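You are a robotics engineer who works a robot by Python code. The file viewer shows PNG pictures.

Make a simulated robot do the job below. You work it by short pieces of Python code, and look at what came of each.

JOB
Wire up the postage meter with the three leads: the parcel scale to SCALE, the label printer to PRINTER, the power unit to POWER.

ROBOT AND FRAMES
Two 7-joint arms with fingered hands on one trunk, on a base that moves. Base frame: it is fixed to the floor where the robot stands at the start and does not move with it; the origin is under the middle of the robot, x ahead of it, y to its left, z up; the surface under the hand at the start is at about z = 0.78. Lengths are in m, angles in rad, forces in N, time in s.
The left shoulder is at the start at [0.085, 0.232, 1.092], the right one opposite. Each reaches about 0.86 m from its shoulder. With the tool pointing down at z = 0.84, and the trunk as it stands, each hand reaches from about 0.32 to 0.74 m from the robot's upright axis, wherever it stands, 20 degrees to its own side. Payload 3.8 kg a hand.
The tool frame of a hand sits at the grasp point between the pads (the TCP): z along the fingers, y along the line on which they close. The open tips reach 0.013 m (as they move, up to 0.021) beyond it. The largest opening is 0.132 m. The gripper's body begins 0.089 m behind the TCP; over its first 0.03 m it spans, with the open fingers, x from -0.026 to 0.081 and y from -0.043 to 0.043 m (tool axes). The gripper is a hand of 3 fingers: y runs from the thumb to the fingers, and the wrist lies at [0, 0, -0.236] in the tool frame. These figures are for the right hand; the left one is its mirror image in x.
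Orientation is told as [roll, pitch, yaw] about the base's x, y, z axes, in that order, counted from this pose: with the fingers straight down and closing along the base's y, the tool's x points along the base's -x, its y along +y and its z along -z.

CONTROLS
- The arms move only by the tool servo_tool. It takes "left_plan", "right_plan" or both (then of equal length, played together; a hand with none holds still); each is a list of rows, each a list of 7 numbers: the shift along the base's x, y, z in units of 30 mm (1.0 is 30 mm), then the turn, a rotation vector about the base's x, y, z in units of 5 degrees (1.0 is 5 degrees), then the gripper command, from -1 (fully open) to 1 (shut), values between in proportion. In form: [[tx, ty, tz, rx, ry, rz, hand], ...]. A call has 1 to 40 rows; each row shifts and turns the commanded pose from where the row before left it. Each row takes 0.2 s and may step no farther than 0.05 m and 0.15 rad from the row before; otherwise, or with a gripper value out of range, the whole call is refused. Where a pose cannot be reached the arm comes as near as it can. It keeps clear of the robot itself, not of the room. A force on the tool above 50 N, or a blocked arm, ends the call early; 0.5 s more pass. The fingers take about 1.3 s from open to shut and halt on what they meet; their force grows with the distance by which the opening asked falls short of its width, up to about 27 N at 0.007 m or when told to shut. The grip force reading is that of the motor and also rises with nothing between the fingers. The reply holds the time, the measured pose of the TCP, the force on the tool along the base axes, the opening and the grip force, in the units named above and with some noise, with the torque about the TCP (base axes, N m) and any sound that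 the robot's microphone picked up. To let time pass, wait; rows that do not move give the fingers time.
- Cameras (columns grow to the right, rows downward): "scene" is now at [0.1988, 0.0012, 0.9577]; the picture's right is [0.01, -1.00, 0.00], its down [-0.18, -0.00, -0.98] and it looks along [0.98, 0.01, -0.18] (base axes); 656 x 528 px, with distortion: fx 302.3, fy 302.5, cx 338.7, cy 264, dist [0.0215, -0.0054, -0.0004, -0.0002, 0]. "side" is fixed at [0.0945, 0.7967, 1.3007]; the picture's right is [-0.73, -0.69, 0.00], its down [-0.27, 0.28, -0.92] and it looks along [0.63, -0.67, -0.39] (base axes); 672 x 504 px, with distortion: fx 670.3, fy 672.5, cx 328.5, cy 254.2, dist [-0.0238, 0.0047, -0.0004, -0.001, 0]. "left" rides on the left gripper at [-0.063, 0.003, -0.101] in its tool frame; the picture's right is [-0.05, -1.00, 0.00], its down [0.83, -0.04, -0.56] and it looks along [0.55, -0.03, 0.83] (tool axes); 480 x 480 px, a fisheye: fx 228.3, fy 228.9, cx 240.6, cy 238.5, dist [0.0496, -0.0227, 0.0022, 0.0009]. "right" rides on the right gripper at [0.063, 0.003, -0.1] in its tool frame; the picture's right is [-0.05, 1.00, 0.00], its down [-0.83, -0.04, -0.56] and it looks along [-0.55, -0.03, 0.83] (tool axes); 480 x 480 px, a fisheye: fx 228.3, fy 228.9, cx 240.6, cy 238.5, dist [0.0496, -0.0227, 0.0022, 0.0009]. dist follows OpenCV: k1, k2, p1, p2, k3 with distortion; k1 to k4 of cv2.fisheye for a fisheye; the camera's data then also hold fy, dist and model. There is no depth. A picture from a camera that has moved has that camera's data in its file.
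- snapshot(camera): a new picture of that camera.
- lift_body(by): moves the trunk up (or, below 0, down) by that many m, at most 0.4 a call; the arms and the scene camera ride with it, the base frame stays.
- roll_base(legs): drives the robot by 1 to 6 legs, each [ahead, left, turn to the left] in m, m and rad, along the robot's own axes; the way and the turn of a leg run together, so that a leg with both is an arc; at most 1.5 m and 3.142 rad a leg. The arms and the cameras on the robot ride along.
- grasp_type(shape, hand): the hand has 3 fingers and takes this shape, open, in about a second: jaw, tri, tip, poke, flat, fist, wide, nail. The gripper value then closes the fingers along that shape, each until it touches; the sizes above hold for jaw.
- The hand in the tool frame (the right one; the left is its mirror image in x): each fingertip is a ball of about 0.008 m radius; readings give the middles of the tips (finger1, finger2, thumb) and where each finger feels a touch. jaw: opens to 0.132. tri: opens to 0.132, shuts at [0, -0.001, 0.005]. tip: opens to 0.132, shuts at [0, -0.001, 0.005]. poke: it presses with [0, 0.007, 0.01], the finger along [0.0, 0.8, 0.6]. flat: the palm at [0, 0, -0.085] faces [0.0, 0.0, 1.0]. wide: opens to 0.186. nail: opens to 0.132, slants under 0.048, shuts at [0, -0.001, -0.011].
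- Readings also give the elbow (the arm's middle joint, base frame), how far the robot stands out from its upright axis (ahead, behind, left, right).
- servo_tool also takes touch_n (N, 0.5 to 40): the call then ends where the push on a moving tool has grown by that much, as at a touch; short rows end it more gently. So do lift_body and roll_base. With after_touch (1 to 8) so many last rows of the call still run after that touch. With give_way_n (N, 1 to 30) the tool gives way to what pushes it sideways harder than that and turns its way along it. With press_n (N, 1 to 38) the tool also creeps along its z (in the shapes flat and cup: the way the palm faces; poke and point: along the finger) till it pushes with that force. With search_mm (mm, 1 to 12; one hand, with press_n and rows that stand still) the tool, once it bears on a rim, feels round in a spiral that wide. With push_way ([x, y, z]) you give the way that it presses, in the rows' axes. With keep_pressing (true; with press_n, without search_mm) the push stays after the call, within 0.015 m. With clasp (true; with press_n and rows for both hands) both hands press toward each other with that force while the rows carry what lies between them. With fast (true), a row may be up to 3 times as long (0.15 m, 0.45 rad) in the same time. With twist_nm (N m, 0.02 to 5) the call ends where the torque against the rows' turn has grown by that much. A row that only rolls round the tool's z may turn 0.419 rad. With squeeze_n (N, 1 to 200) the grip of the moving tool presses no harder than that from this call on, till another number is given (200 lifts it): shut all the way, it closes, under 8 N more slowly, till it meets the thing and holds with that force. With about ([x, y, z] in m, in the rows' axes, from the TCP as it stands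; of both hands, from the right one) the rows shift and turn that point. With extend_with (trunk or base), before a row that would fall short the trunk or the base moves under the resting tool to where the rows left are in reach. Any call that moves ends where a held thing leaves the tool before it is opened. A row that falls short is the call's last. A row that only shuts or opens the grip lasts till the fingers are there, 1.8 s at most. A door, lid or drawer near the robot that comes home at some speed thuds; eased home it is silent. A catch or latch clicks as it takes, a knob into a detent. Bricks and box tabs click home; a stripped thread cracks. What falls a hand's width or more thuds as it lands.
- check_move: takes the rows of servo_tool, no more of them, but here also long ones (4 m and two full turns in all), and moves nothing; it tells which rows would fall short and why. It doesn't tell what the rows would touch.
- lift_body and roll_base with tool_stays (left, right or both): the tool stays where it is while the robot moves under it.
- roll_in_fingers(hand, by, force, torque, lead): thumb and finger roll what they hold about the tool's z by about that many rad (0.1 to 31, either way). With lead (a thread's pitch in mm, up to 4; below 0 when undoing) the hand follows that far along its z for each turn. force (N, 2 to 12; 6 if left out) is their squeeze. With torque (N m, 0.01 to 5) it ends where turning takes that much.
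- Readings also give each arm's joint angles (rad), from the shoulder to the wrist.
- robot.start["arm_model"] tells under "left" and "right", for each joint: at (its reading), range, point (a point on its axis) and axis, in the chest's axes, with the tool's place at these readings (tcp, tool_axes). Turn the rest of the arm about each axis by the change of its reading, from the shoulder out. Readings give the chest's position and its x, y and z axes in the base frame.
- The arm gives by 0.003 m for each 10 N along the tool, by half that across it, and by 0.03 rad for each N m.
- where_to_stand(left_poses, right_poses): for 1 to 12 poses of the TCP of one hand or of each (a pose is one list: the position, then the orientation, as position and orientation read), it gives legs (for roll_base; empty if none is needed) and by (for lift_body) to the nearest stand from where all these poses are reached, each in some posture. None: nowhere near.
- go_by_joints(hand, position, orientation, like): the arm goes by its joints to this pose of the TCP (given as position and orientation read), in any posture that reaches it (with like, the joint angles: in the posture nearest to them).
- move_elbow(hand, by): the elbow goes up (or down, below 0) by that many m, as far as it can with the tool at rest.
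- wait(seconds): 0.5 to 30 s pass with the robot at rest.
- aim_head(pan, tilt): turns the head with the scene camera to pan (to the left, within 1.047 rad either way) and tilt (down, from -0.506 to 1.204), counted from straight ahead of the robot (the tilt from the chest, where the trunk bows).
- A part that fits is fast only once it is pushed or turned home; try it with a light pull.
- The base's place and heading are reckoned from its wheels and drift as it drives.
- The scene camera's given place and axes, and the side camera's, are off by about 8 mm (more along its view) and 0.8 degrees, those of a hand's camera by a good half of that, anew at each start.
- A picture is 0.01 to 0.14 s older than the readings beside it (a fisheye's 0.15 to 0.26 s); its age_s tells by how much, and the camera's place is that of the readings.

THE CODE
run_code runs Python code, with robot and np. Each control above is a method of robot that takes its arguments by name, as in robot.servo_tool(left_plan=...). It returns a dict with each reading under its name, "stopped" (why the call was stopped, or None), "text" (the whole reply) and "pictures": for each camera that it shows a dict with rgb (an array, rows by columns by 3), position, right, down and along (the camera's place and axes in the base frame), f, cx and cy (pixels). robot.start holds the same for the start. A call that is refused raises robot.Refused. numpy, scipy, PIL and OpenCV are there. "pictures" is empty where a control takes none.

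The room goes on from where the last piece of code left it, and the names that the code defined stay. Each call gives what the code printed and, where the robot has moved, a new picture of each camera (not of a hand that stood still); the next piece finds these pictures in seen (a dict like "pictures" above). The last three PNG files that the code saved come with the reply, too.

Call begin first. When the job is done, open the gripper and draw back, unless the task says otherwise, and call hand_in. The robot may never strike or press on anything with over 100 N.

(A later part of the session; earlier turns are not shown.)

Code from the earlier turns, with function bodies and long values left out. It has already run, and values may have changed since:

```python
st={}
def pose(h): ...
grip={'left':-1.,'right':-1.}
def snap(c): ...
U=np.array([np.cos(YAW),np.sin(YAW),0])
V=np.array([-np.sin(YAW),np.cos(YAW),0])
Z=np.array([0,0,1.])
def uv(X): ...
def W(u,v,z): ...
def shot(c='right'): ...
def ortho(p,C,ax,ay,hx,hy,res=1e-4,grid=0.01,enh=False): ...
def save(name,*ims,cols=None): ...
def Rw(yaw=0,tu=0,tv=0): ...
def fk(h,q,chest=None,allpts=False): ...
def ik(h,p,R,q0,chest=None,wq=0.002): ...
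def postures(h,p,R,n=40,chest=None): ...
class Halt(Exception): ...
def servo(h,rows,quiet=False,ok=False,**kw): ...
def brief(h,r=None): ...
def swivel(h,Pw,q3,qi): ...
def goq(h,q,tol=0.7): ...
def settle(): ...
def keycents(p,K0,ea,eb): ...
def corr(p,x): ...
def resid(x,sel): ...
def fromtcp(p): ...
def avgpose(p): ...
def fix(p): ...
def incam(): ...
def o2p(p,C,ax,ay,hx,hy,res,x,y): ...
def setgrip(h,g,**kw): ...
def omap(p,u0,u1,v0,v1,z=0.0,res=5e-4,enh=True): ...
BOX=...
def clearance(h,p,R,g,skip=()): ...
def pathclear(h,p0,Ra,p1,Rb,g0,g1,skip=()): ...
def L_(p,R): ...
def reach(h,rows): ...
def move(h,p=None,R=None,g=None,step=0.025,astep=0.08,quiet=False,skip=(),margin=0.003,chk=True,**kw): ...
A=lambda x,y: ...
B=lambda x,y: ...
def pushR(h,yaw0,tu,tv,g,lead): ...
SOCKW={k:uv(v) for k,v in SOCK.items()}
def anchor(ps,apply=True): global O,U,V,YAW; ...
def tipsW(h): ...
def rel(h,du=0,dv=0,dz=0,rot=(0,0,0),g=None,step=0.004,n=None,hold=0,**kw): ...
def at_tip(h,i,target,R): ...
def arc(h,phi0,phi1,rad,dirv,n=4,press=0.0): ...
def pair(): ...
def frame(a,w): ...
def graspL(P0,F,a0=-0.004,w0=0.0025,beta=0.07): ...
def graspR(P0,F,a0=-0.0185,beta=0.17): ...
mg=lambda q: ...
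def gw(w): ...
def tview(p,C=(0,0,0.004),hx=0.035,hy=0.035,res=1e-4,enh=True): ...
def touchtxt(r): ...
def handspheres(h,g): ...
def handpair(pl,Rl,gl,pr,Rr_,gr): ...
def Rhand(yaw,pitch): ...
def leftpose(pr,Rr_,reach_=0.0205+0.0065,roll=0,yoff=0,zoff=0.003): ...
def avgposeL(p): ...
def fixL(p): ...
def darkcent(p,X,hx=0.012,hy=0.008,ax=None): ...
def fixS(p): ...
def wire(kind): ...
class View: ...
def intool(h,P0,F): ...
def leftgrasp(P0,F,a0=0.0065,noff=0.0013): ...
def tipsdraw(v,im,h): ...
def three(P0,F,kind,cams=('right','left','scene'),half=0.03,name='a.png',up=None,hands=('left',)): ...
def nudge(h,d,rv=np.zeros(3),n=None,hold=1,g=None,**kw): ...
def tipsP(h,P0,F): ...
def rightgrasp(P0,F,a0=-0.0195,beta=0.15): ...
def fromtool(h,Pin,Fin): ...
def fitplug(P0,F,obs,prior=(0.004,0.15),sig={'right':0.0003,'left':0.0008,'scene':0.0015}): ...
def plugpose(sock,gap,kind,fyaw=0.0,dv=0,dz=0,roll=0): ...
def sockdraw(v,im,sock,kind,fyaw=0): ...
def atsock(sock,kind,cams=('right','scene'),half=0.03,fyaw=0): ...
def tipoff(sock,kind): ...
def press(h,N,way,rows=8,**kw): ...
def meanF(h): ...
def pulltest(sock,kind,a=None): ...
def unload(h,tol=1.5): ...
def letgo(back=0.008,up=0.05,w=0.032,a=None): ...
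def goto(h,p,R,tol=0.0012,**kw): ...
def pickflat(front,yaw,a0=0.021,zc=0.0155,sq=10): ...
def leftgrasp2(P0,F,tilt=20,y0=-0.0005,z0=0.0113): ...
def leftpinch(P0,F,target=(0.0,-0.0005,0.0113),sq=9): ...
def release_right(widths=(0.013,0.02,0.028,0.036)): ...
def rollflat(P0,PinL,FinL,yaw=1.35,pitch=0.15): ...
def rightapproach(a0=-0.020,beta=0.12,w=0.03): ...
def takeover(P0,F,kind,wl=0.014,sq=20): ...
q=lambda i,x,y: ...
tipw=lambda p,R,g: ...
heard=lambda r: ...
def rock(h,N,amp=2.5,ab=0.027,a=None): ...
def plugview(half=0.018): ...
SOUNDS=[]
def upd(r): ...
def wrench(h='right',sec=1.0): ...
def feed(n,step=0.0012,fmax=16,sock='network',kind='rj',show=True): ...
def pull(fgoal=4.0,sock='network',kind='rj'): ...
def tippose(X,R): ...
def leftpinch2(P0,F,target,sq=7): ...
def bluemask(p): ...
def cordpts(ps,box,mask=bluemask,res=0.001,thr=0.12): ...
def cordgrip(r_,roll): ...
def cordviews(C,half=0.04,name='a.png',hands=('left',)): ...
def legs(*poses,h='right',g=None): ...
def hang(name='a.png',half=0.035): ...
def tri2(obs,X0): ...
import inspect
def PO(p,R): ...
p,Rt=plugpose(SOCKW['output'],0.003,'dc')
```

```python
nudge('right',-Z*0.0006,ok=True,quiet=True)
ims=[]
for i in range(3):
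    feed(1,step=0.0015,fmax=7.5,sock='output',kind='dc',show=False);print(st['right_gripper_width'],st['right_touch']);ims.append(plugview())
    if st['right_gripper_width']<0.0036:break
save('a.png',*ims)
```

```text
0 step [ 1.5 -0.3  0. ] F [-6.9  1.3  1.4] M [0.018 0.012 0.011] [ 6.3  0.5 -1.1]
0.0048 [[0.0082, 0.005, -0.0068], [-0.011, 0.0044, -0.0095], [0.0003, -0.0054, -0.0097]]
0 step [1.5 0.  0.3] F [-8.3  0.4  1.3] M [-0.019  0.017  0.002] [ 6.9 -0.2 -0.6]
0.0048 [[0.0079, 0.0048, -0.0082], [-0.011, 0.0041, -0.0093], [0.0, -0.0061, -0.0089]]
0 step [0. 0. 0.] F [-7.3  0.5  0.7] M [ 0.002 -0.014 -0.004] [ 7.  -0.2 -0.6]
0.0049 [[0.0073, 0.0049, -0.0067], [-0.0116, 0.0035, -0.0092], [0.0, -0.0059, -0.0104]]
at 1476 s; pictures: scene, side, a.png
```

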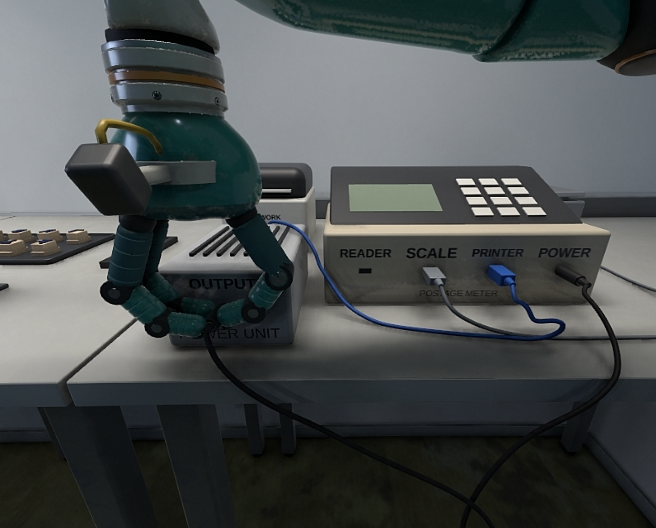

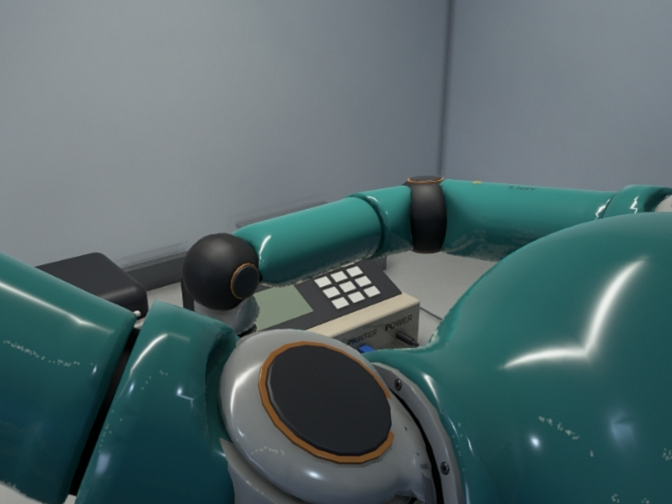

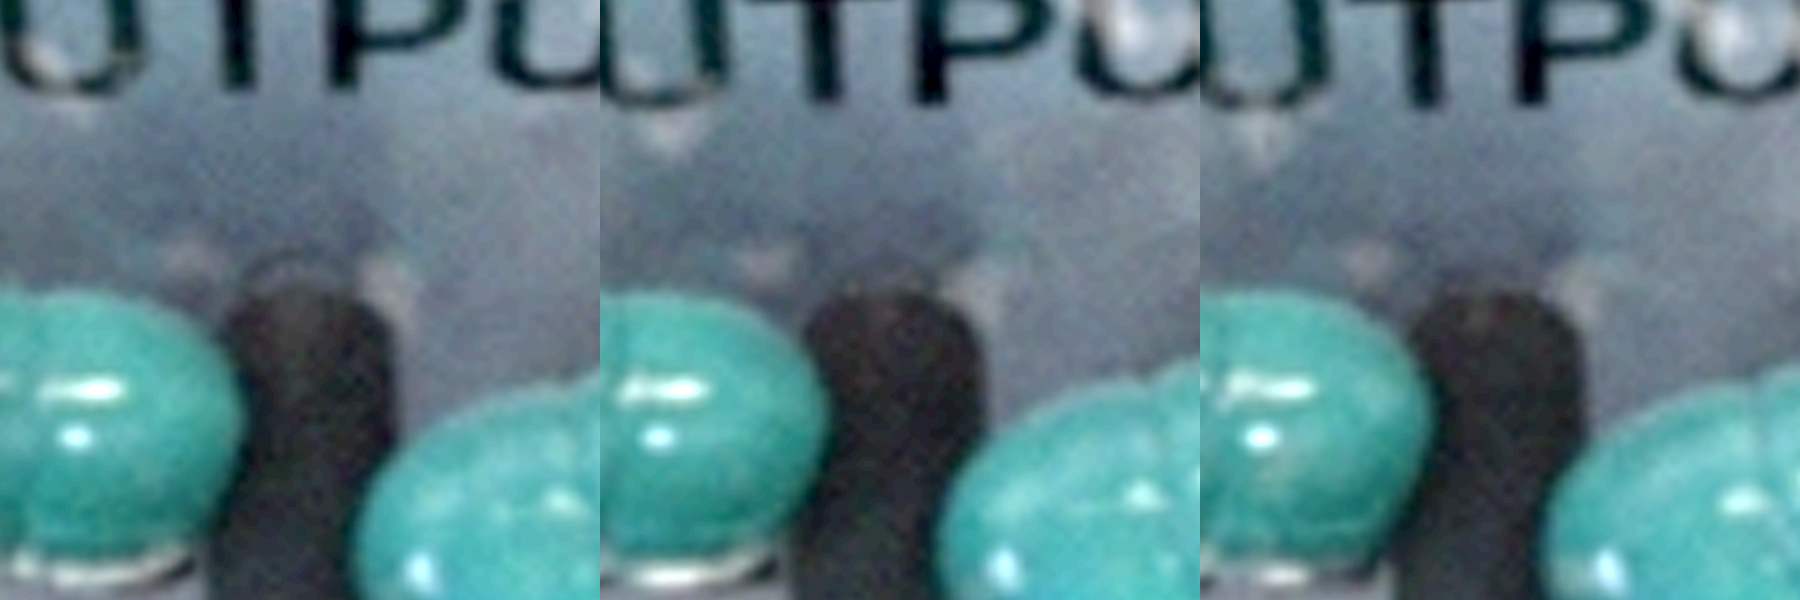

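```python
ims=[];k=len(SOUNDS)
for i in range(4):
    feed(1,step=0.0013,fmax=11,sock='output',kind='dc',show=False);print(st['right_gripper_width'],st['right_touch']);ims.append(plugview())
    if st['right_gripper_width']<0.0038 or len(SOUNDS)>k:break
save('a.png',*ims,cols=2)
```

```text
0 step [1.3 0.  0. ] F [-8.4  1.3  0.9] M [ 0.011 -0.007  0.   ] [ 7.3 -0.3 -1. ]
0.0049 [[0.008, 0.0057, -0.0071], [-0.0105, 0.0046, -0.0089], [0.0001, -0.0056, -0.0098]]
0 step [1.3 0.  0. ] F [-7.5  0.8  1.5] M [-0.01  -0.002  0.023] [ 9.9 -0.6 -0.8]
0.005 [[0.0077, 0.006, -0.0076], [-0.0115, 0.004, -0.0086], [0.0001, -0.0061, -0.0103]]
>>> HEARD snap 1485.8
0 step [1.3 0.  0. ] F [-7.6  1.6  1. ] M [ 0.008  0.    -0.006] [10.7 -0.5 -0.2]
0.005 [[0.0083, 0.0048, -0.0087], [-0.0112, 0.0046, -0.0084], [-0.0004, -0.006, -0.0105]]
at 1487 s; pictures: scene, right, side, a.png
```

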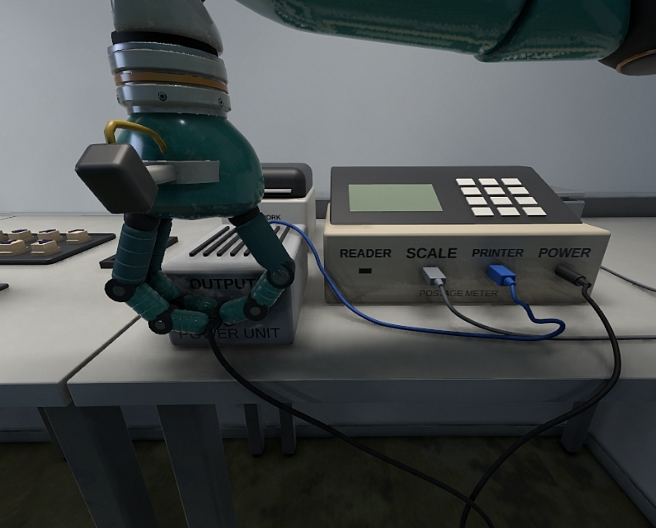

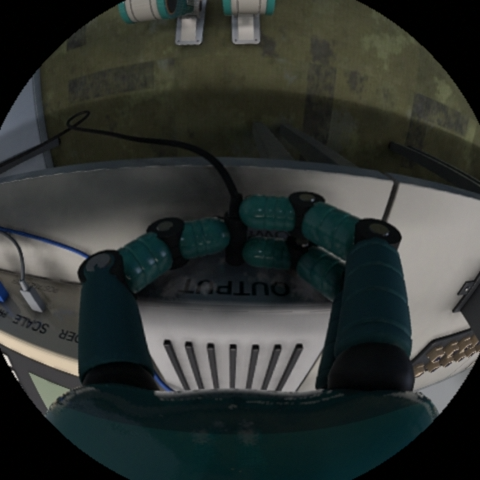

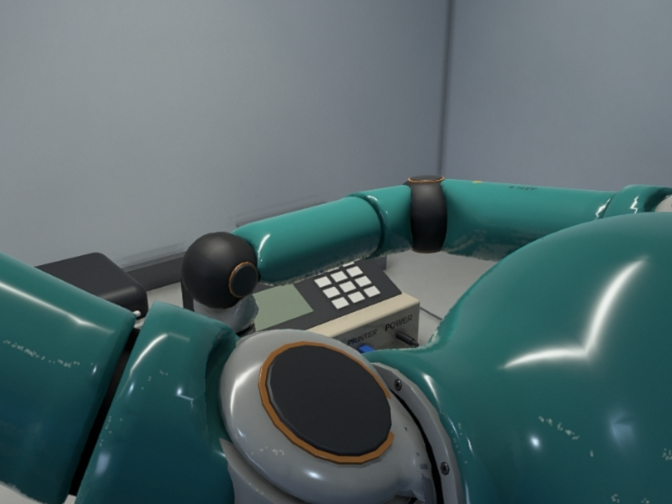

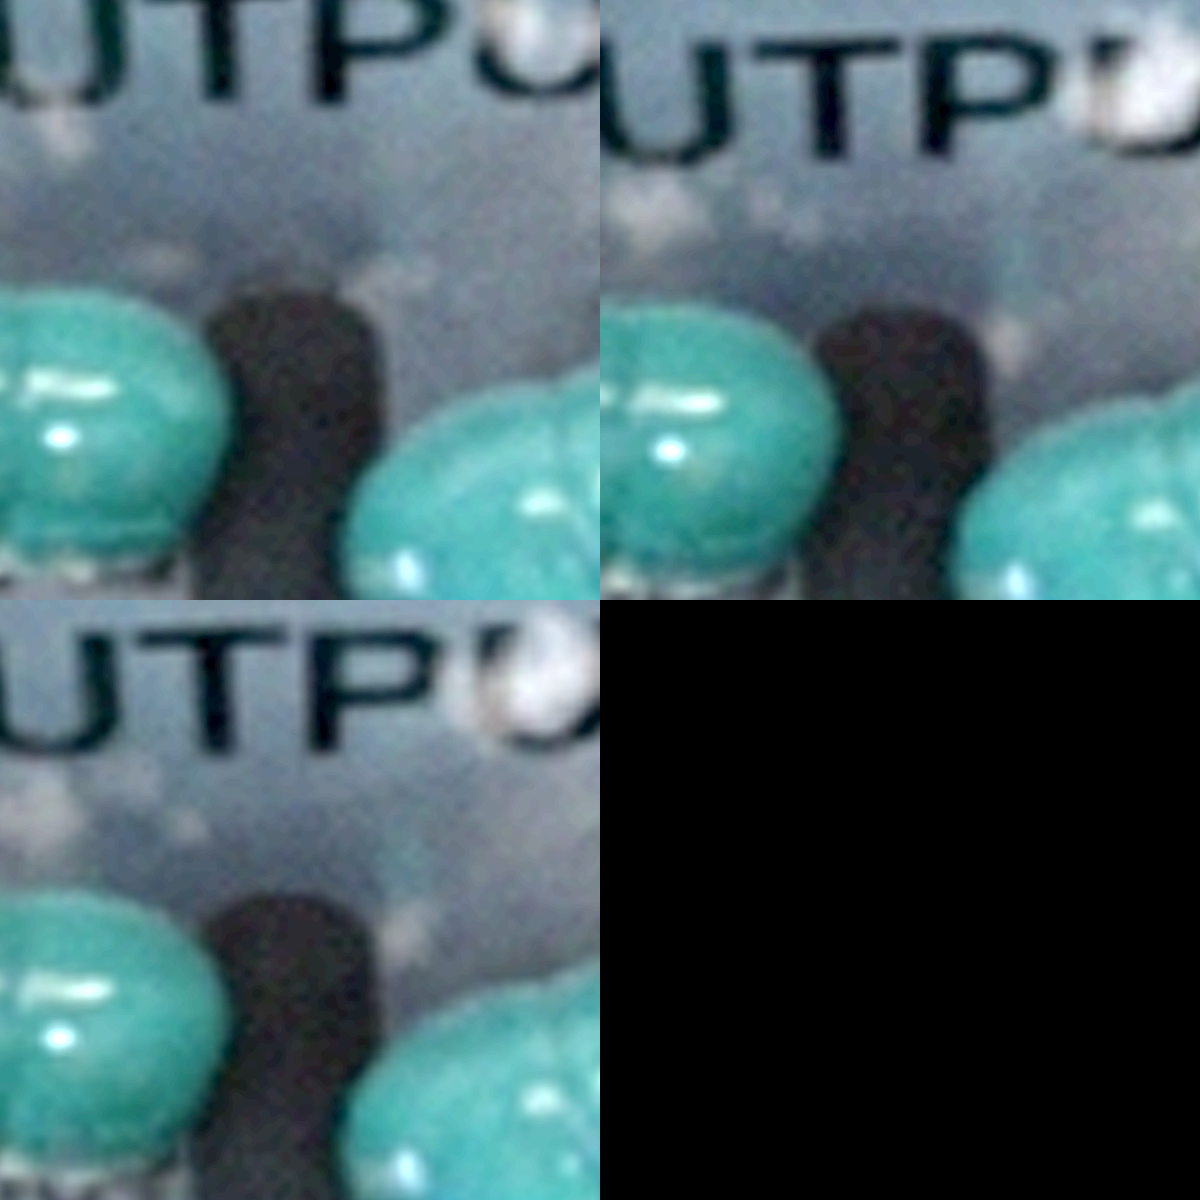

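```python
feed(2,fmax=9.5,sock='output',kind='dc',show=False)
pull(2.5,sock='output',kind='dc')
nudge('right',U*0.003,n=2,ok=True)
feed(2,fmax=7,sock='output',kind='dc',show=False)
unload('right')
servo('right',[[0,0,0,0,0,0,gw(0.024)]]*4,ok=True)
nudge('right',-U*0.004+Z*0.002,quiet=True,hold=0,ok=True)
nudge('right',-U*0.004+Z*0.05,n=8,ok=True)
save('a.png',View(fixS(snap('scene')),W(-0.09,0.242,0.043),half=0.035).im,View(fix(shot()),W(-0.09,0.242,0.043),half=0.035).im)
```

```text
0 step [ 1.2  0.  -0.3] F [-7.9 -0.3  1.7] M [-0.013  0.015  0.016] [11.3  0.4 -1.8]
1 step [1.2 0.  0. ] F [-9.7  0.9  1.9] M [-0.005  0.003  0.012] [11.9  0.4 -0.2]
pull [-1.1  1.5  0.4] [ 0.027 -0.053 -0.013] [11.4  0.4 -0. ]
pull [0.1 0.7 2.2] [0.01  0.001 0.   ] [11.3  0.6 -0.5]
pull [2.2 1.1 1.8] [0.018 0.01  0.011] [11.7 -0.5 -2.4]
pull [4.2 1.4 1.2] [-0.01  -0.005  0.008] [11.5 -0.6 -2.2]
right uvz [-0.0941  0.2425  0.0329] ori [-0.008  -0.001   0.0936] Fuvz [-1.7008  0.5543  2.4   ] w 0.0048 gf 15.5 t 1505.6 | right_touch: [[0.0074, 0.0033, -0.0073], [-0.0112, 0.003, -0.0105], [-0.0008, -0.006, -0.01]]
0 step [1.2 0.  0. ] F [-4.9 -0.1  2.9] M [-0.006  0.045  0.023] [12.1  0.  -2.6]
1 step [ 1.2 -0.3  0.5] F [-6.1  1.1  1.4] M [0.004 0.001 0.019] [12.3 -0.3 -2.1]
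unloaded [-1.1 -0.2  1.1]
right uvz [-0.0936  0.2423  0.0332] ori [-0.008   0.001   0.0916] Fuvz [0.2671 0.2422 0.1   ] w 0.023 gf 0.0 t 1516.4 | left_mean force: [0.01, -0.16, -0.13] | right_mean force: [-0.12, -0.07, 0.33]
right uvz [-0.1014  0.2437  0.0864] ori [-0.003   0.001   0.0916] Fuvz [ 0.3162 -0.7616  0.5   ] w 0.023 gf 0.1 t 1519.2
at 1519 s; pictures: scene, right, side, a.png
```

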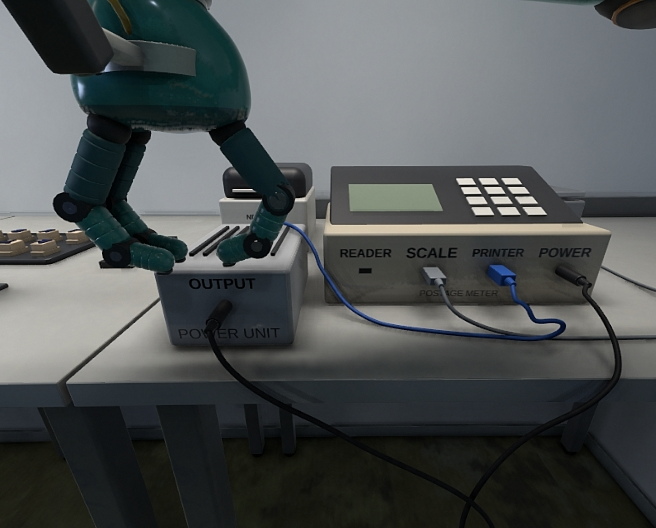

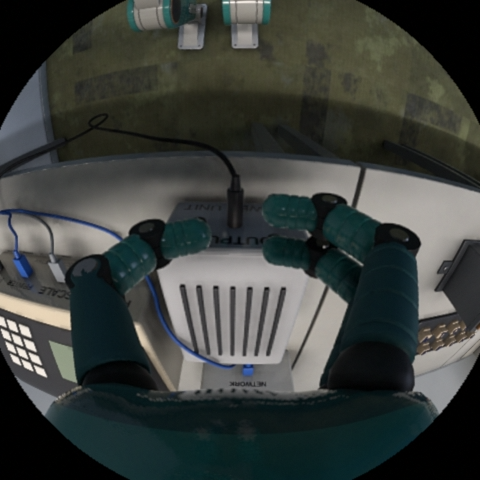

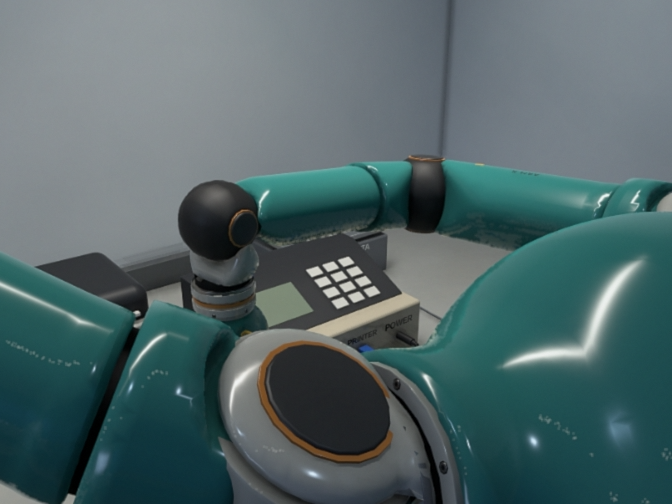

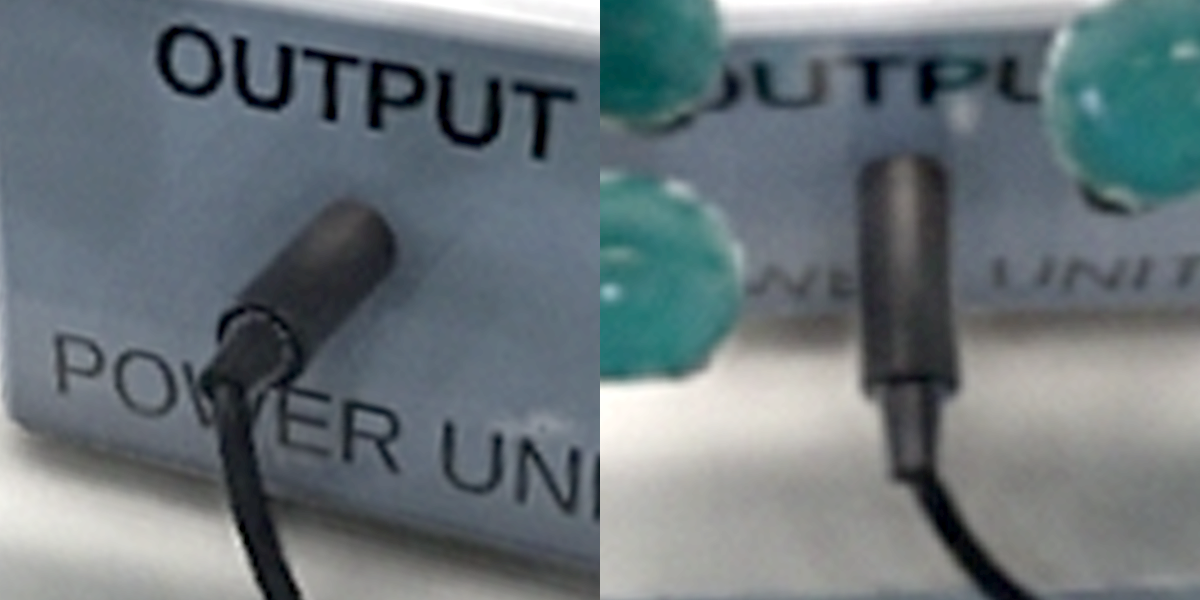

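```python
BOX['outplug']=[-0.116,-0.074,0.236,0.249,0.049]
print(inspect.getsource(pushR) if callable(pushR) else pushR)
move('right',W(-0.11,0.2,0.17),Rw(0.09),step=0.02,quiet=True)
r=upd(robot.grasp_type(shape='jaw',hand='right'));grip['right']=-1
goto('right',W(-0.09,-0.25,0.2),Rw(np.pi/2,0,0),step=0.03)
pr=fix(shot());pl=fixL(shot('left'))
save('a.png',View(pr,W(-0.2,0.08,-0.2),half=0.4,size=700).im,View(pl,W(-0.2,0.08,-0.2),half=0.4,size=700).im)
print(st['trunk travel left (down, up)'],st['chest position'],uv(np.array(st['chest position'])))
```

```text
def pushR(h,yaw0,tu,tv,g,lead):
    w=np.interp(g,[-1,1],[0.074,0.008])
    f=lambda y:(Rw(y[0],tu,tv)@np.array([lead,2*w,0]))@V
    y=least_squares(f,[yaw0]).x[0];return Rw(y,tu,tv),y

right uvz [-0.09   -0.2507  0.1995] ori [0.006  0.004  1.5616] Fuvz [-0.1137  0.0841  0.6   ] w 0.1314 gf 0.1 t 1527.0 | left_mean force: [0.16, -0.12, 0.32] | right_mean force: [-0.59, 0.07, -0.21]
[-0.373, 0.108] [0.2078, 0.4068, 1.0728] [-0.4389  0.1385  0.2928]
at 1527 s; pictures: scene, right, side, a.png
```

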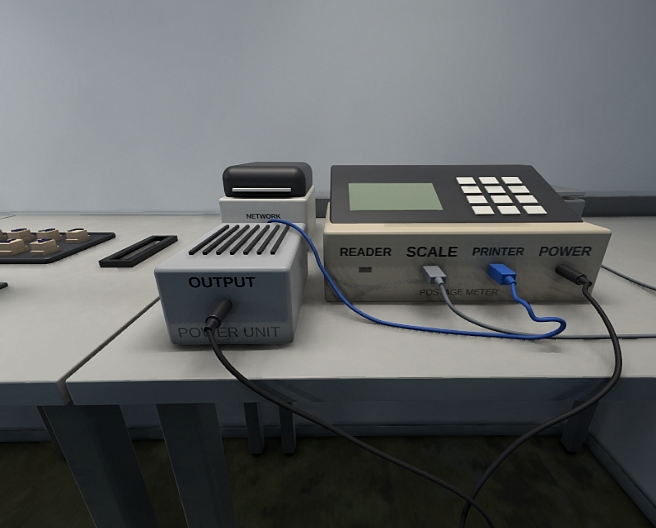

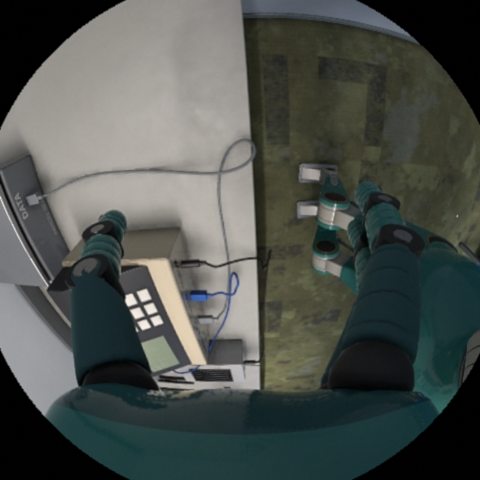

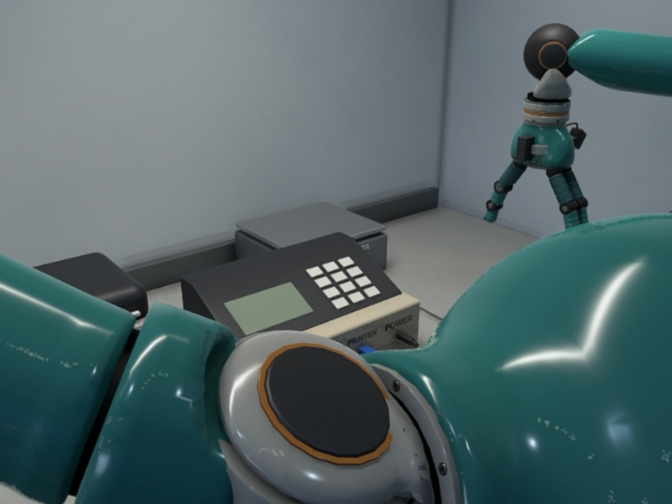

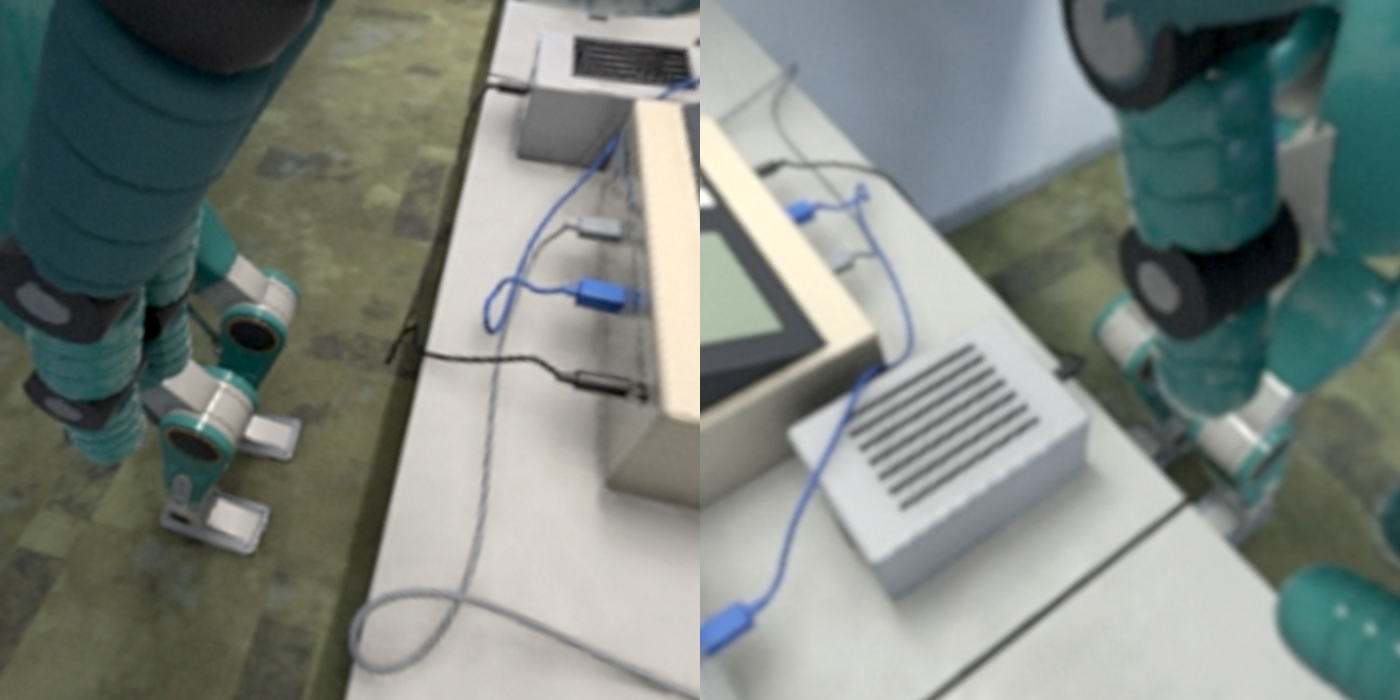

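```python
setgrip('right',gw(0.09))
goto('right',W(-0.04,-0.03,0.23),Rw(0.4),step=0.03)
r=upd(robot.roll_base(legs=[[0.0,-0.16,0],[0.09,0,0]]));print(r['stopped'],st['robot x, y, heading'],uv(pose('left')[0]),uv(pose('right')[0]),uv(np.array(st['right_elbow'])))
goto('right',W(0.04,-0.06,0.18),Rw(0.3));p2=fix(shot())
goto('right',W(-0.01,-0.05,0.17),Rw(0,0,-0.1));p1=fix(shot())
x=anchor([p1,p2],apply=True)
move('right',W(0.05,-0.2,0.22),Rw(0,0,-0.1),quiet=True)
goto('right',W(0.24,-0.25,0.22),Rw(0.0,0,-0.25));p3=fix(shot())
save('a.png',omap(p3,0.1,0.5,-0.42,0.1,z=0.002,res=6e-4))
save('b.png',omap(p3,0.1,0.5,-0.42,0.1,z=0.09,res=6e-4))
save('c.png',View(p3,W(0.245,-0.231,0.042),half=0.03).im)
```

```text
right uvz [-0.0394 -0.0295  0.2303] ori [-0.005   0.      0.4016] Fuvz [-0.3411  0.2523 -0.5   ] w 0.0886 gf 0.1 t 1533.4 | left_mean force: [-0.32, -0.1, -0.15] | right_mean force: [-0.28, -0.03, 0.02]
None [0.233, 0.2446, -0.127] [0.1188 0.2931 0.3704] [ 0.0552 -0.1866  0.2303] [-0.0533 -0.4558  0.3842]
right uvz [ 0.0393 -0.0596  0.18  ] ori [-0.005  -0.001   0.2976] Fuvz [0.2523 0.3411 0.2   ] w 0.0886 gf 0.1 t 1538.7
right uvz [-0.0105 -0.05    0.1715] ori [ 0.006  -0.101   0.0016] Fuvz [ 0.2321 -0.8753  0.5   ] w 0.0886 gf 0.1 t 1541.1 | left_mean force: [-0.06, -0.18, 0.22] | right_mean force: [0.51, 0.39, 0.34]
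keypad shift [-0.0001 -0.0012  0.0019  0.0029] rms 0.52 [12, 12]
right uvz [ 0.2419 -0.2483  0.219 ] ori [-0.001  -0.247   0.0017] Fuvz [-0.2533 -0.3404  0.    ] w 0.0886 gf 0.0 t 1546.1 | left_mean force: [0.24, -0.24, -0.01] | right_mean force: [-0.04, -0.15, 0.12]
at 1546 s; pictures: scene, right, left, side, a.png, b.png, c.png
```

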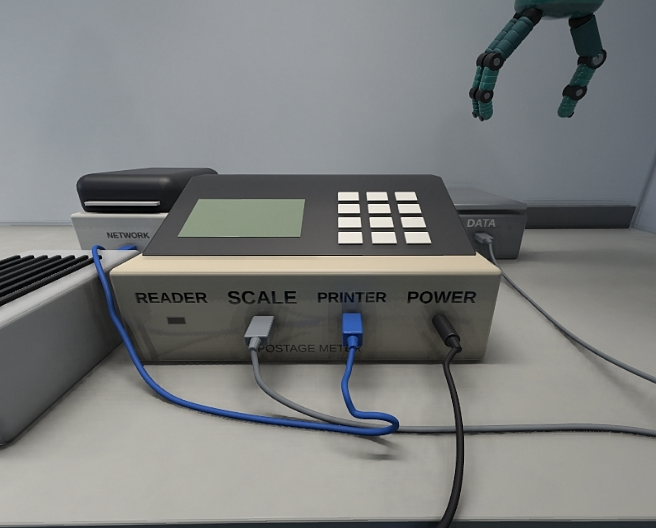

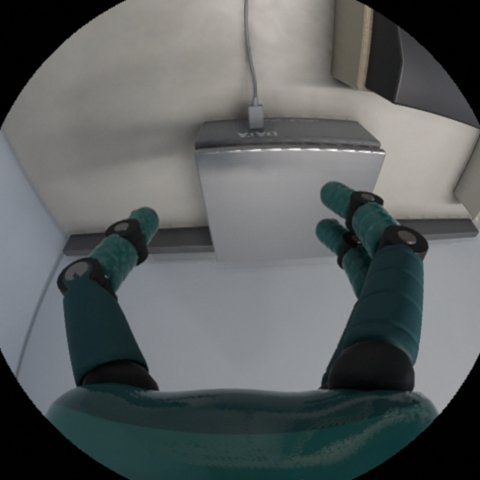

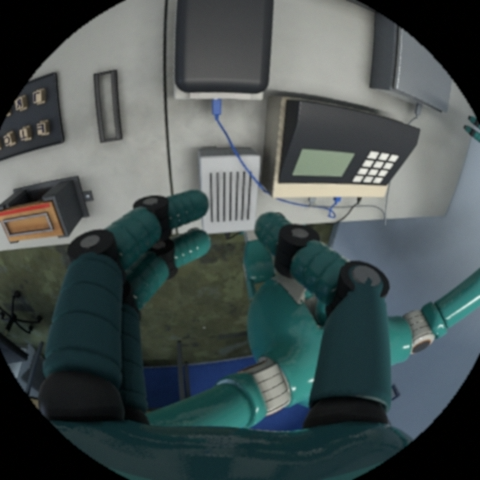

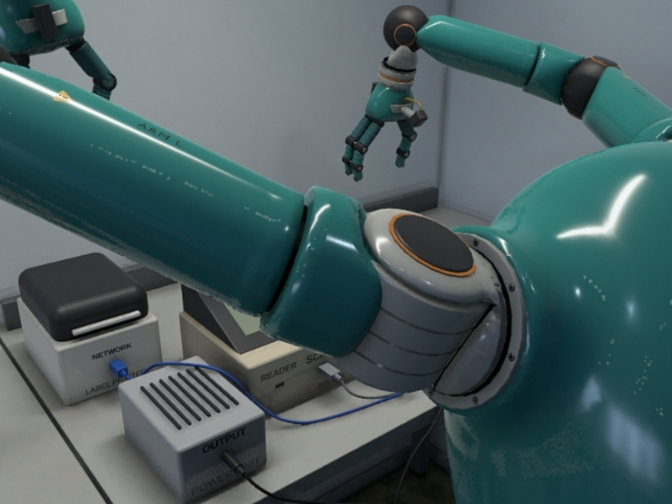

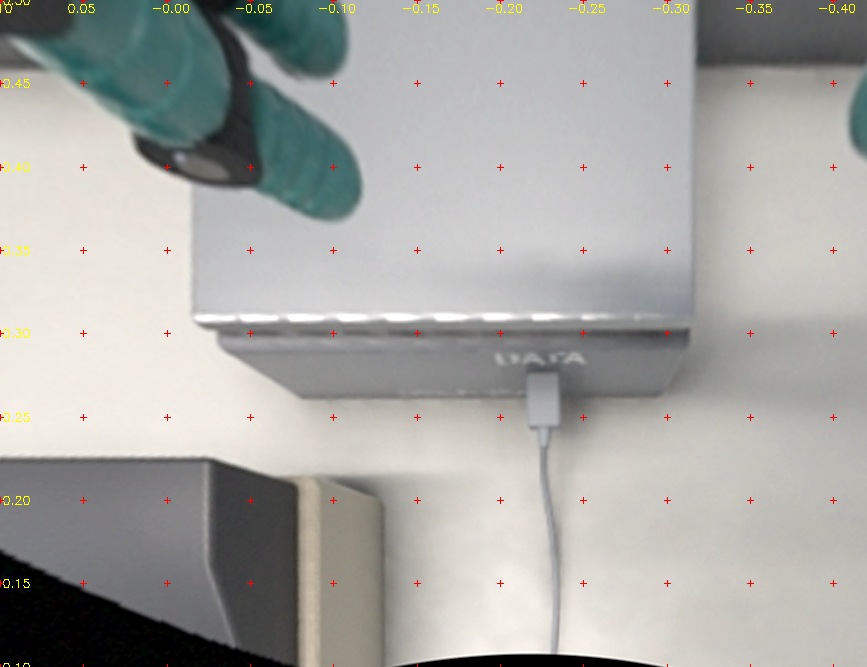

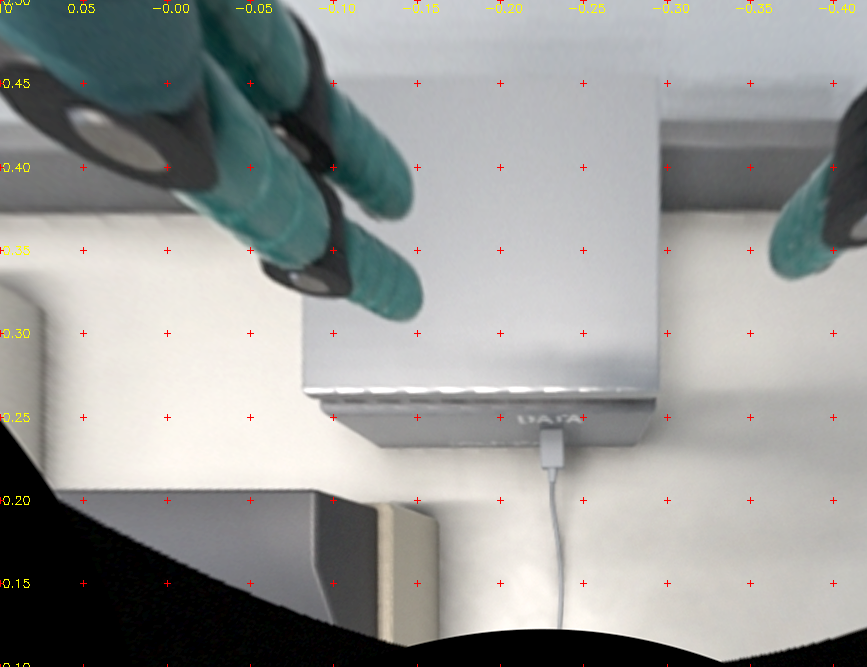

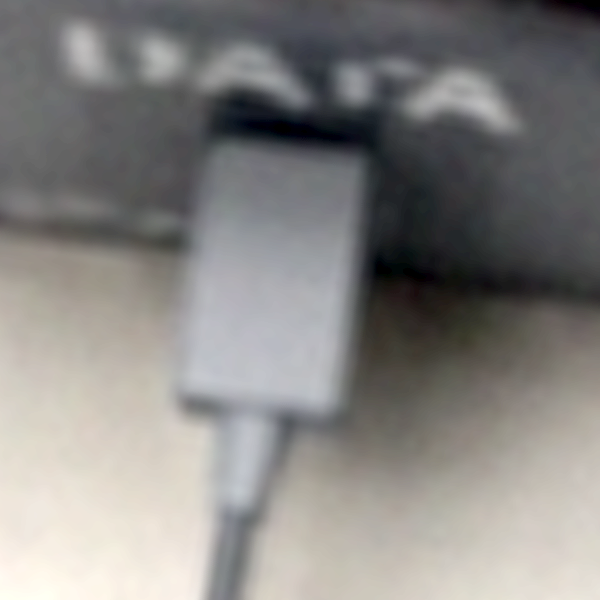

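```python
BOX['scale']=[0.257,0.46,-0.300,-0.08,0.092]
g=gw(0.09)
for tu,tv in ((0.55,-0.25),(0.55,-0.4),(0.4,-0.35),(0.7,-0.3)):
    Rp,y=pushR('right',np.pi/2,tu,tv,g,-0.012)
    tips=[np.array([U,V,Z])@(Rp@np.array(t)) for t in ([0.012,0.053,0.005],[-0.012,0.053,0.005],[0,-0.054,0.004])]
    print(tu,tv,round(y,2),np.round(tips,3).tolist())
    print(clearance('right',W(0.357,-0.33,0.042),Rp,g),clearance('right',W(0.357,-0.17,0.042),Rp,g,('scale',)))
    print(reach('right',legs((W(0.35,-0.36,0.15),Rp),(W(0.357,-0.34,0.042),Rp),(W(0.357,-0.165,0.042),Rp)))[:300])
```

```text
0.55 -0.25 1.76 [[-0.046, -0.013, -0.027], [-0.052, 0.008, -0.016], [0.052, 0.007, 0.014]]
(np.float64(0.0038096834895143365), 'table', array([0.012, 0.053, 0.004])) (np.float64(0.0038096834895143365), 'table', array([0.012, 0.053, 0.004]))
right hand would fall short: row 16, 17, 18, 20, 21, 22 (row 16: joint 7 at its end (1 is at the shoulder); short by 0.005 m and 0.052 rad; another posture of the arm reaches the last pose; with extend_with the robot looks for a place from which the rows are in reach)
right fingertips at the last po
0.55 -0.4 1.81 [[-0.041, -0.013, -0.034], [-0.048, 0.008, -0.024], [0.049, 0.007, 0.023]]
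(np.float64(-0.0032561397044272205), 'table', array([0.012, 0.053, 0.004])) (np.float64(-0.0032561397044272205), 'table', array([0.012, 0.053, 0.004]))
right hand would fall short: row 18, 19, 21, 22 (row 18: joint 7 at its end (1 is at the shoulder); short by 0.01 m and 0.087 rad; another posture of the arm reaches the last pose; with extend_with the robot looks for a place from which the rows are in reach)
right fingertips at the last pose, as no
0.4 -0.35 1.76 [[-0.044, -0.015, -0.029], [-0.05, 0.007, -0.022], [0.051, 0.007, 0.018]]
(np.float64(0.0017320624743150763), 'table', array([0.012, 0.053, 0.004])) (np.float64(0.0017320624743150763), 'table', array([0.012, 0.053, 0.004]))
right hand would fall short: row 17, 18, 21 (row 17: joint 7 at its end (1 is at the shoulder); short by 0.005 m and 0.052 rad; another posture of the arm reaches the last pose; with extend_with the robot looks for a place from which the rows are in reach)
right fingertips at the last pose, as now b
0.7 -0.3 1.81 [[-0.043, -0.011, -0.032], [-0.051, 0.008, -0.019], [0.05, 0.007, 0.02]]
(np.float64(-0.0014190061213117848), 'table', array([0.012, 0.053, 0.004])) (np.float64(-0.0014190061213117848), 'table', array([0.012, 0.053, 0.004]))
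right hand would fall short: row 17, 18, 19, 20, 21, 22, 23 (row 17: joint 7 at its end (1 is at the shoulder); short by 0.009 m and 0.105 rad; another posture of the arm reaches the last pose; with extend_with the robot looks for a place from which the rows are in reach)
right fingertips at the las
at 1546 s; pictures: scene, side
```

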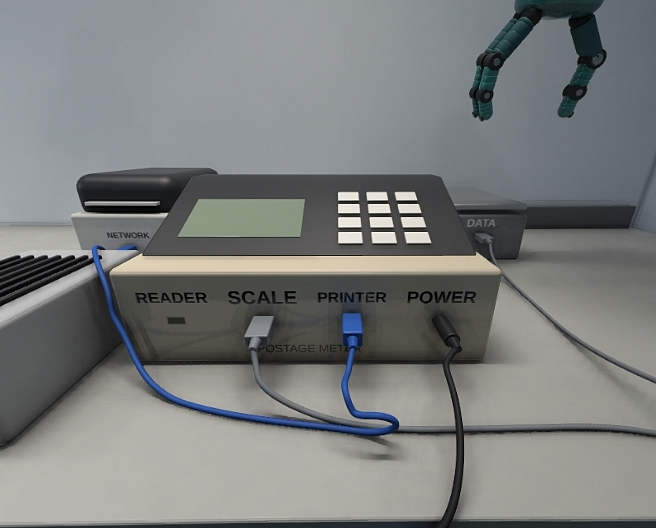

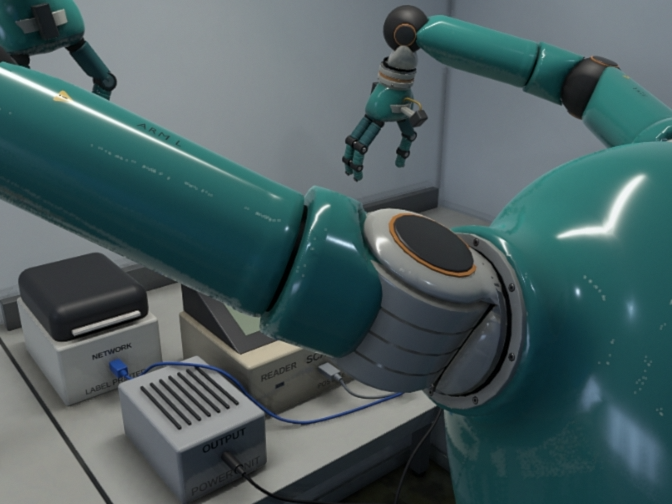

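```python
g=gw(0.08)
for y0,lead,tu,tv in ((1.57,-0.012,0.35,-0.15),(1.57,-0.012,0.3,-0.2),(1.57,-0.012,0.4,-0.1),(-1.57,0.012,0.55,-0.25),(-1.57,0.012,0.4,-0.3),(-1.57,0.012,0.7,-0.3)):
    Rp,y=pushR('right',y0,tu,tv,g,lead)
    tips=[np.array([U,V,Z])@(Rp@np.array(t)) for t in ([0.012,0.048,0.005],[-0.012,0.048,0.005],[0,-0.049,0.004])]
    print(tu,tv,round(y,2),np.round(tips,3).tolist())
    print(clearance('right',W(0.357,-0.32,0.042),Rp,g,('table',)),clearance('right',W(0.357,-0.17,0.042),Rp,g,('scale',)))
    print(reach('right',legs((W(0.33,-0.36,0.15),Rp),(W(0.357,-0.34,0.042),Rp),(W(0.357,-0.165,0.042),Rp))).split('\n')[0][:200])
```

```text
0.35 -0.15 1.72 [[-0.044, -0.015, -0.018], [-0.048, 0.007, -0.01], [0.048, 0.007, 0.006]]
(np.float64(0.004367266492355644), 'scale', array([-0.012,  0.048,  0.004])) (np.float64(0.013107986832563711), 'table', array([0.012, 0.048, 0.004]))
right hand would fall short: row 17, 18, 19, 20, 21, 22 (row 17: joint 7 at its end (1 is at the shoulder); short by 0.007 m and 0.087 rad; another posture of the arm reaches the last pose; with exten
0.3 -0.2 1.73 [[-0.043, -0.016, -0.019], [-0.047, 0.007, -0.013], [0.048, 0.007, 0.008]]
(np.float64(0.0044876751884270275), 'scale', array([-0.012,  0.048,  0.004])) (np.float64(0.011711770552404754), 'table', array([0.012, 0.048, 0.004]))
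right hand would fall short: row 17, 18, 19, 20, 21, 22 (row 17: joint 7 at its end (1 is at the shoulder); short by 0.003 m and 0.035 rad; another posture of the arm reaches the last pose; with exten
0.4 -0.1 1.72 [[-0.045, -0.015, -0.016], [-0.049, 0.007, -0.007], [0.048, 0.007, 0.004]]
(np.float64(0.00426522859830248), 'scale', array([-0.012,  0.048,  0.004])) (np.float64(0.014604823153960122), 'table', array([0.012, 0.048, 0.004]))
right hand would fall short: row 17, 18, 19, 20, 21, 22 (row 17: joint 7 at its end (1 is at the shoulder); short by 0.008 m and 0.087 rad; the last pose is in reach with the trunk moved by -0.05 m; w
0.55 -0.25 -1.62 [[0.048, 0.008, 0.012], [0.048, -0.013, -0.0], [-0.047, 0.007, -0.014]]
(np.float64(0.004077114966051516), 'scale', array([ 0.   , -0.048,  0.004])) (np.float64(0.01667598716808145), 'table', array([ 0.   , -0.048,  0.004]))
right hand would fall short: row 21, 22 (row 21: the arm is stretched; short by 0.024 m and 0.0 rad; another posture of the arm reaches the last pose; with extend_with the robot looks for a place from
0.4 -0.3 -1.63 [[0.047, 0.007, 0.013], [0.047, -0.015, 0.003], [-0.046, 0.007, -0.016]]
(np.float64(0.004275712944649408), 'scale', array([0.012, 0.048, 0.004])) (np.float64(0.013885375198571536), 'table', array([ 0.   , -0.048,  0.004]))
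every row is in reach
0.7 -0.3 -1.57 [[0.046, 0.008, 0.017], [0.049, -0.011, 0.002], [-0.046, 0.007, -0.016]]
(np.float64(0.004042934008526684), 'scale', array([0.012, 0.048, 0.004])) (np.float64(0.014031574469027652), 'table', array([ 0.   , -0.048,  0.004]))
right hand would fall short: row 20, 21, 22 (row 20: the arm is stretched; short by 0.011 m and 0.0 rad; another posture of the arm reaches the last pose; with extend_with the robot looks for a place
at 1546 s; pictures: scene, side
```

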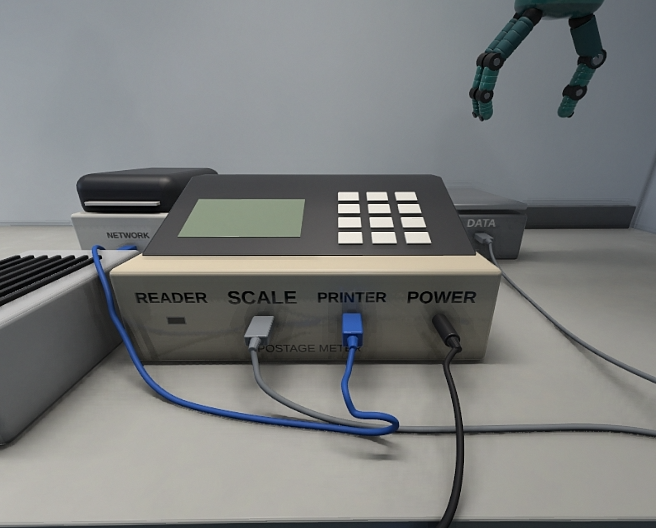

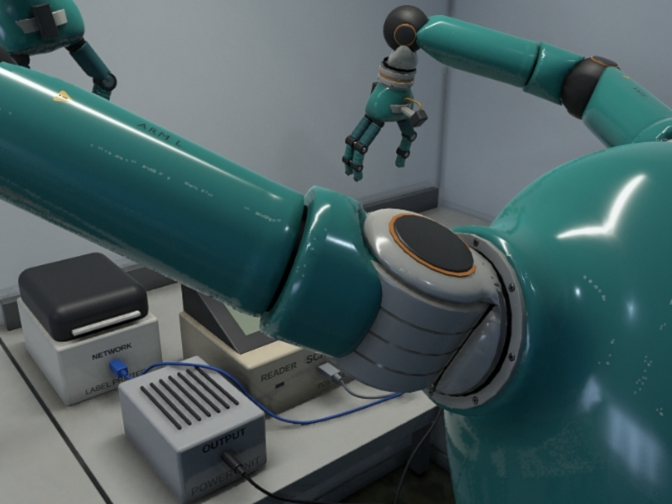

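```python
g=gw(0.08);setgrip('right',g)
Rp,y=pushR('right',-1.57,0.42,-0.36,g,0.012)
print(reach('right',legs((W(0.33,-0.36,0.15),Rp),(W(0.354,-0.34,0.04),Rp),(W(0.354,-0.155,0.04),Rp))).split('\n')[0][:200])
move('right',W(0.3,-0.36,0.19),Rp,step=0.02,astep=0.08)
move('right',W(0.354,-0.345,0.12),Rp,step=0.015,quiet=True)
goto('right',W(0.354,-0.335,0.04),Rp,step=0.012,touch_n=4)
print(tipsW('right'),uv(np.array(st['right_elbow'])))
r=nudge('right',V*0.026,n=9,touch_n=3,ok=True,hold=2);print(tipsW('right'))
```

```text
every row is in reach
right uvz [ 0.3003 -0.3609  0.191 ] ori [ 0.357   0.422  -1.5443] Fuvz [ 0.8614  0.3285 -0.2   ] w 0.0803 gf 0.1 t 1552.1
right uvz [ 0.353  -0.3353  0.0395] ori [ 0.364   0.429  -1.5343] Fuvz [-1.0012 -0.7533 -0.7   ] w 0.0803 gf 0.1 t 1558.4
[[ 0.3994 -0.3276  0.0553]
 [ 0.4001 -0.3498  0.047 ]
 [ 0.3078 -0.3282  0.02  ]] [-0.0284 -0.4252  0.2539]
right uvz [ 0.3534 -0.3134  0.0403] ori [ 0.362   0.425  -1.5303] Fuvz [-0.2097 -0.6372 -0.1   ] w 0.0802 gf 0.0 t 1560.9 STOPPED: stopped in row 10 (right hand): the force on the tool changed by as much as was asked; the commanded pose now lies on the row's line, as far along as the tool got | right_touch: [-, -, [0.004, -0.0562, 0.0128]] | stopped in row 10 (right hand): the force on the tool changed by as much as was asked; the commanded pose now lies on the row's line, as far along as the tool got
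[[ 0.3998 -0.3054  0.056 ]
 [ 0.4006 -0.3276  0.0478]
 [ 0.3081 -0.3066  0.0208]]
at 1561 s; pictures: scene, right, side
```

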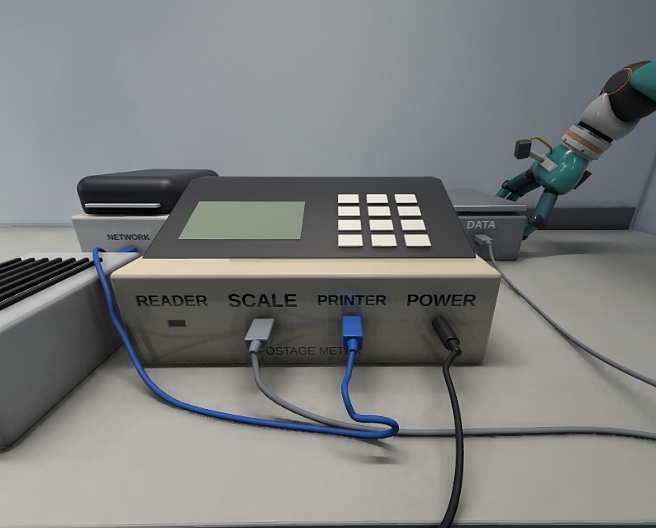

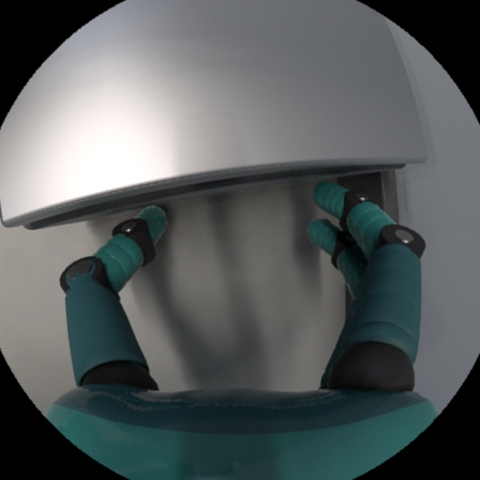

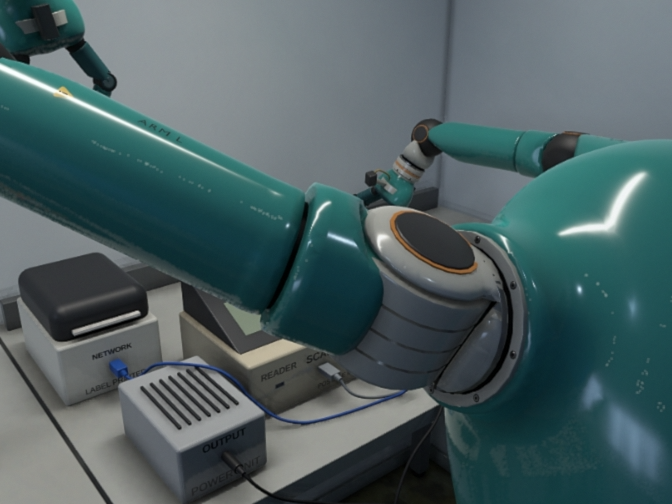

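```python
r=nudge('right',V*0.045,n=20,touch_n=32,ok=True,hold=2);print(tipsW('right'),st['right_wrist_torque'])
pl=fixL(shot('left'))
save('a.png',omap(pl,0.1,0.5,-0.35,0.25,z=0.09,res=7e-4))
```

```text
right uvz [ 0.3501 -0.2817  0.0392] ori [ 0.362   0.404  -1.5273] Fuvz [ -3.0145 -18.0287  -0.1   ] w 0.0814 gf 0.0 t 1565.8 | left_mean force: [0.5, -0.07, -0.32] | right_mean force: [-6.4, -18.36, 0.07] | right_touch: [[0.0162, 0.0527, 0.0142], -, [0.0052, -0.0552, 0.0129]]
[[ 0.3976 -0.273   0.0539]
 [ 0.3973 -0.2956  0.047 ]
 [ 0.3048 -0.2754  0.0195]] [-0.32, 0.12, 0.56]
at 1566 s; pictures: scene, right, side, a.png
```

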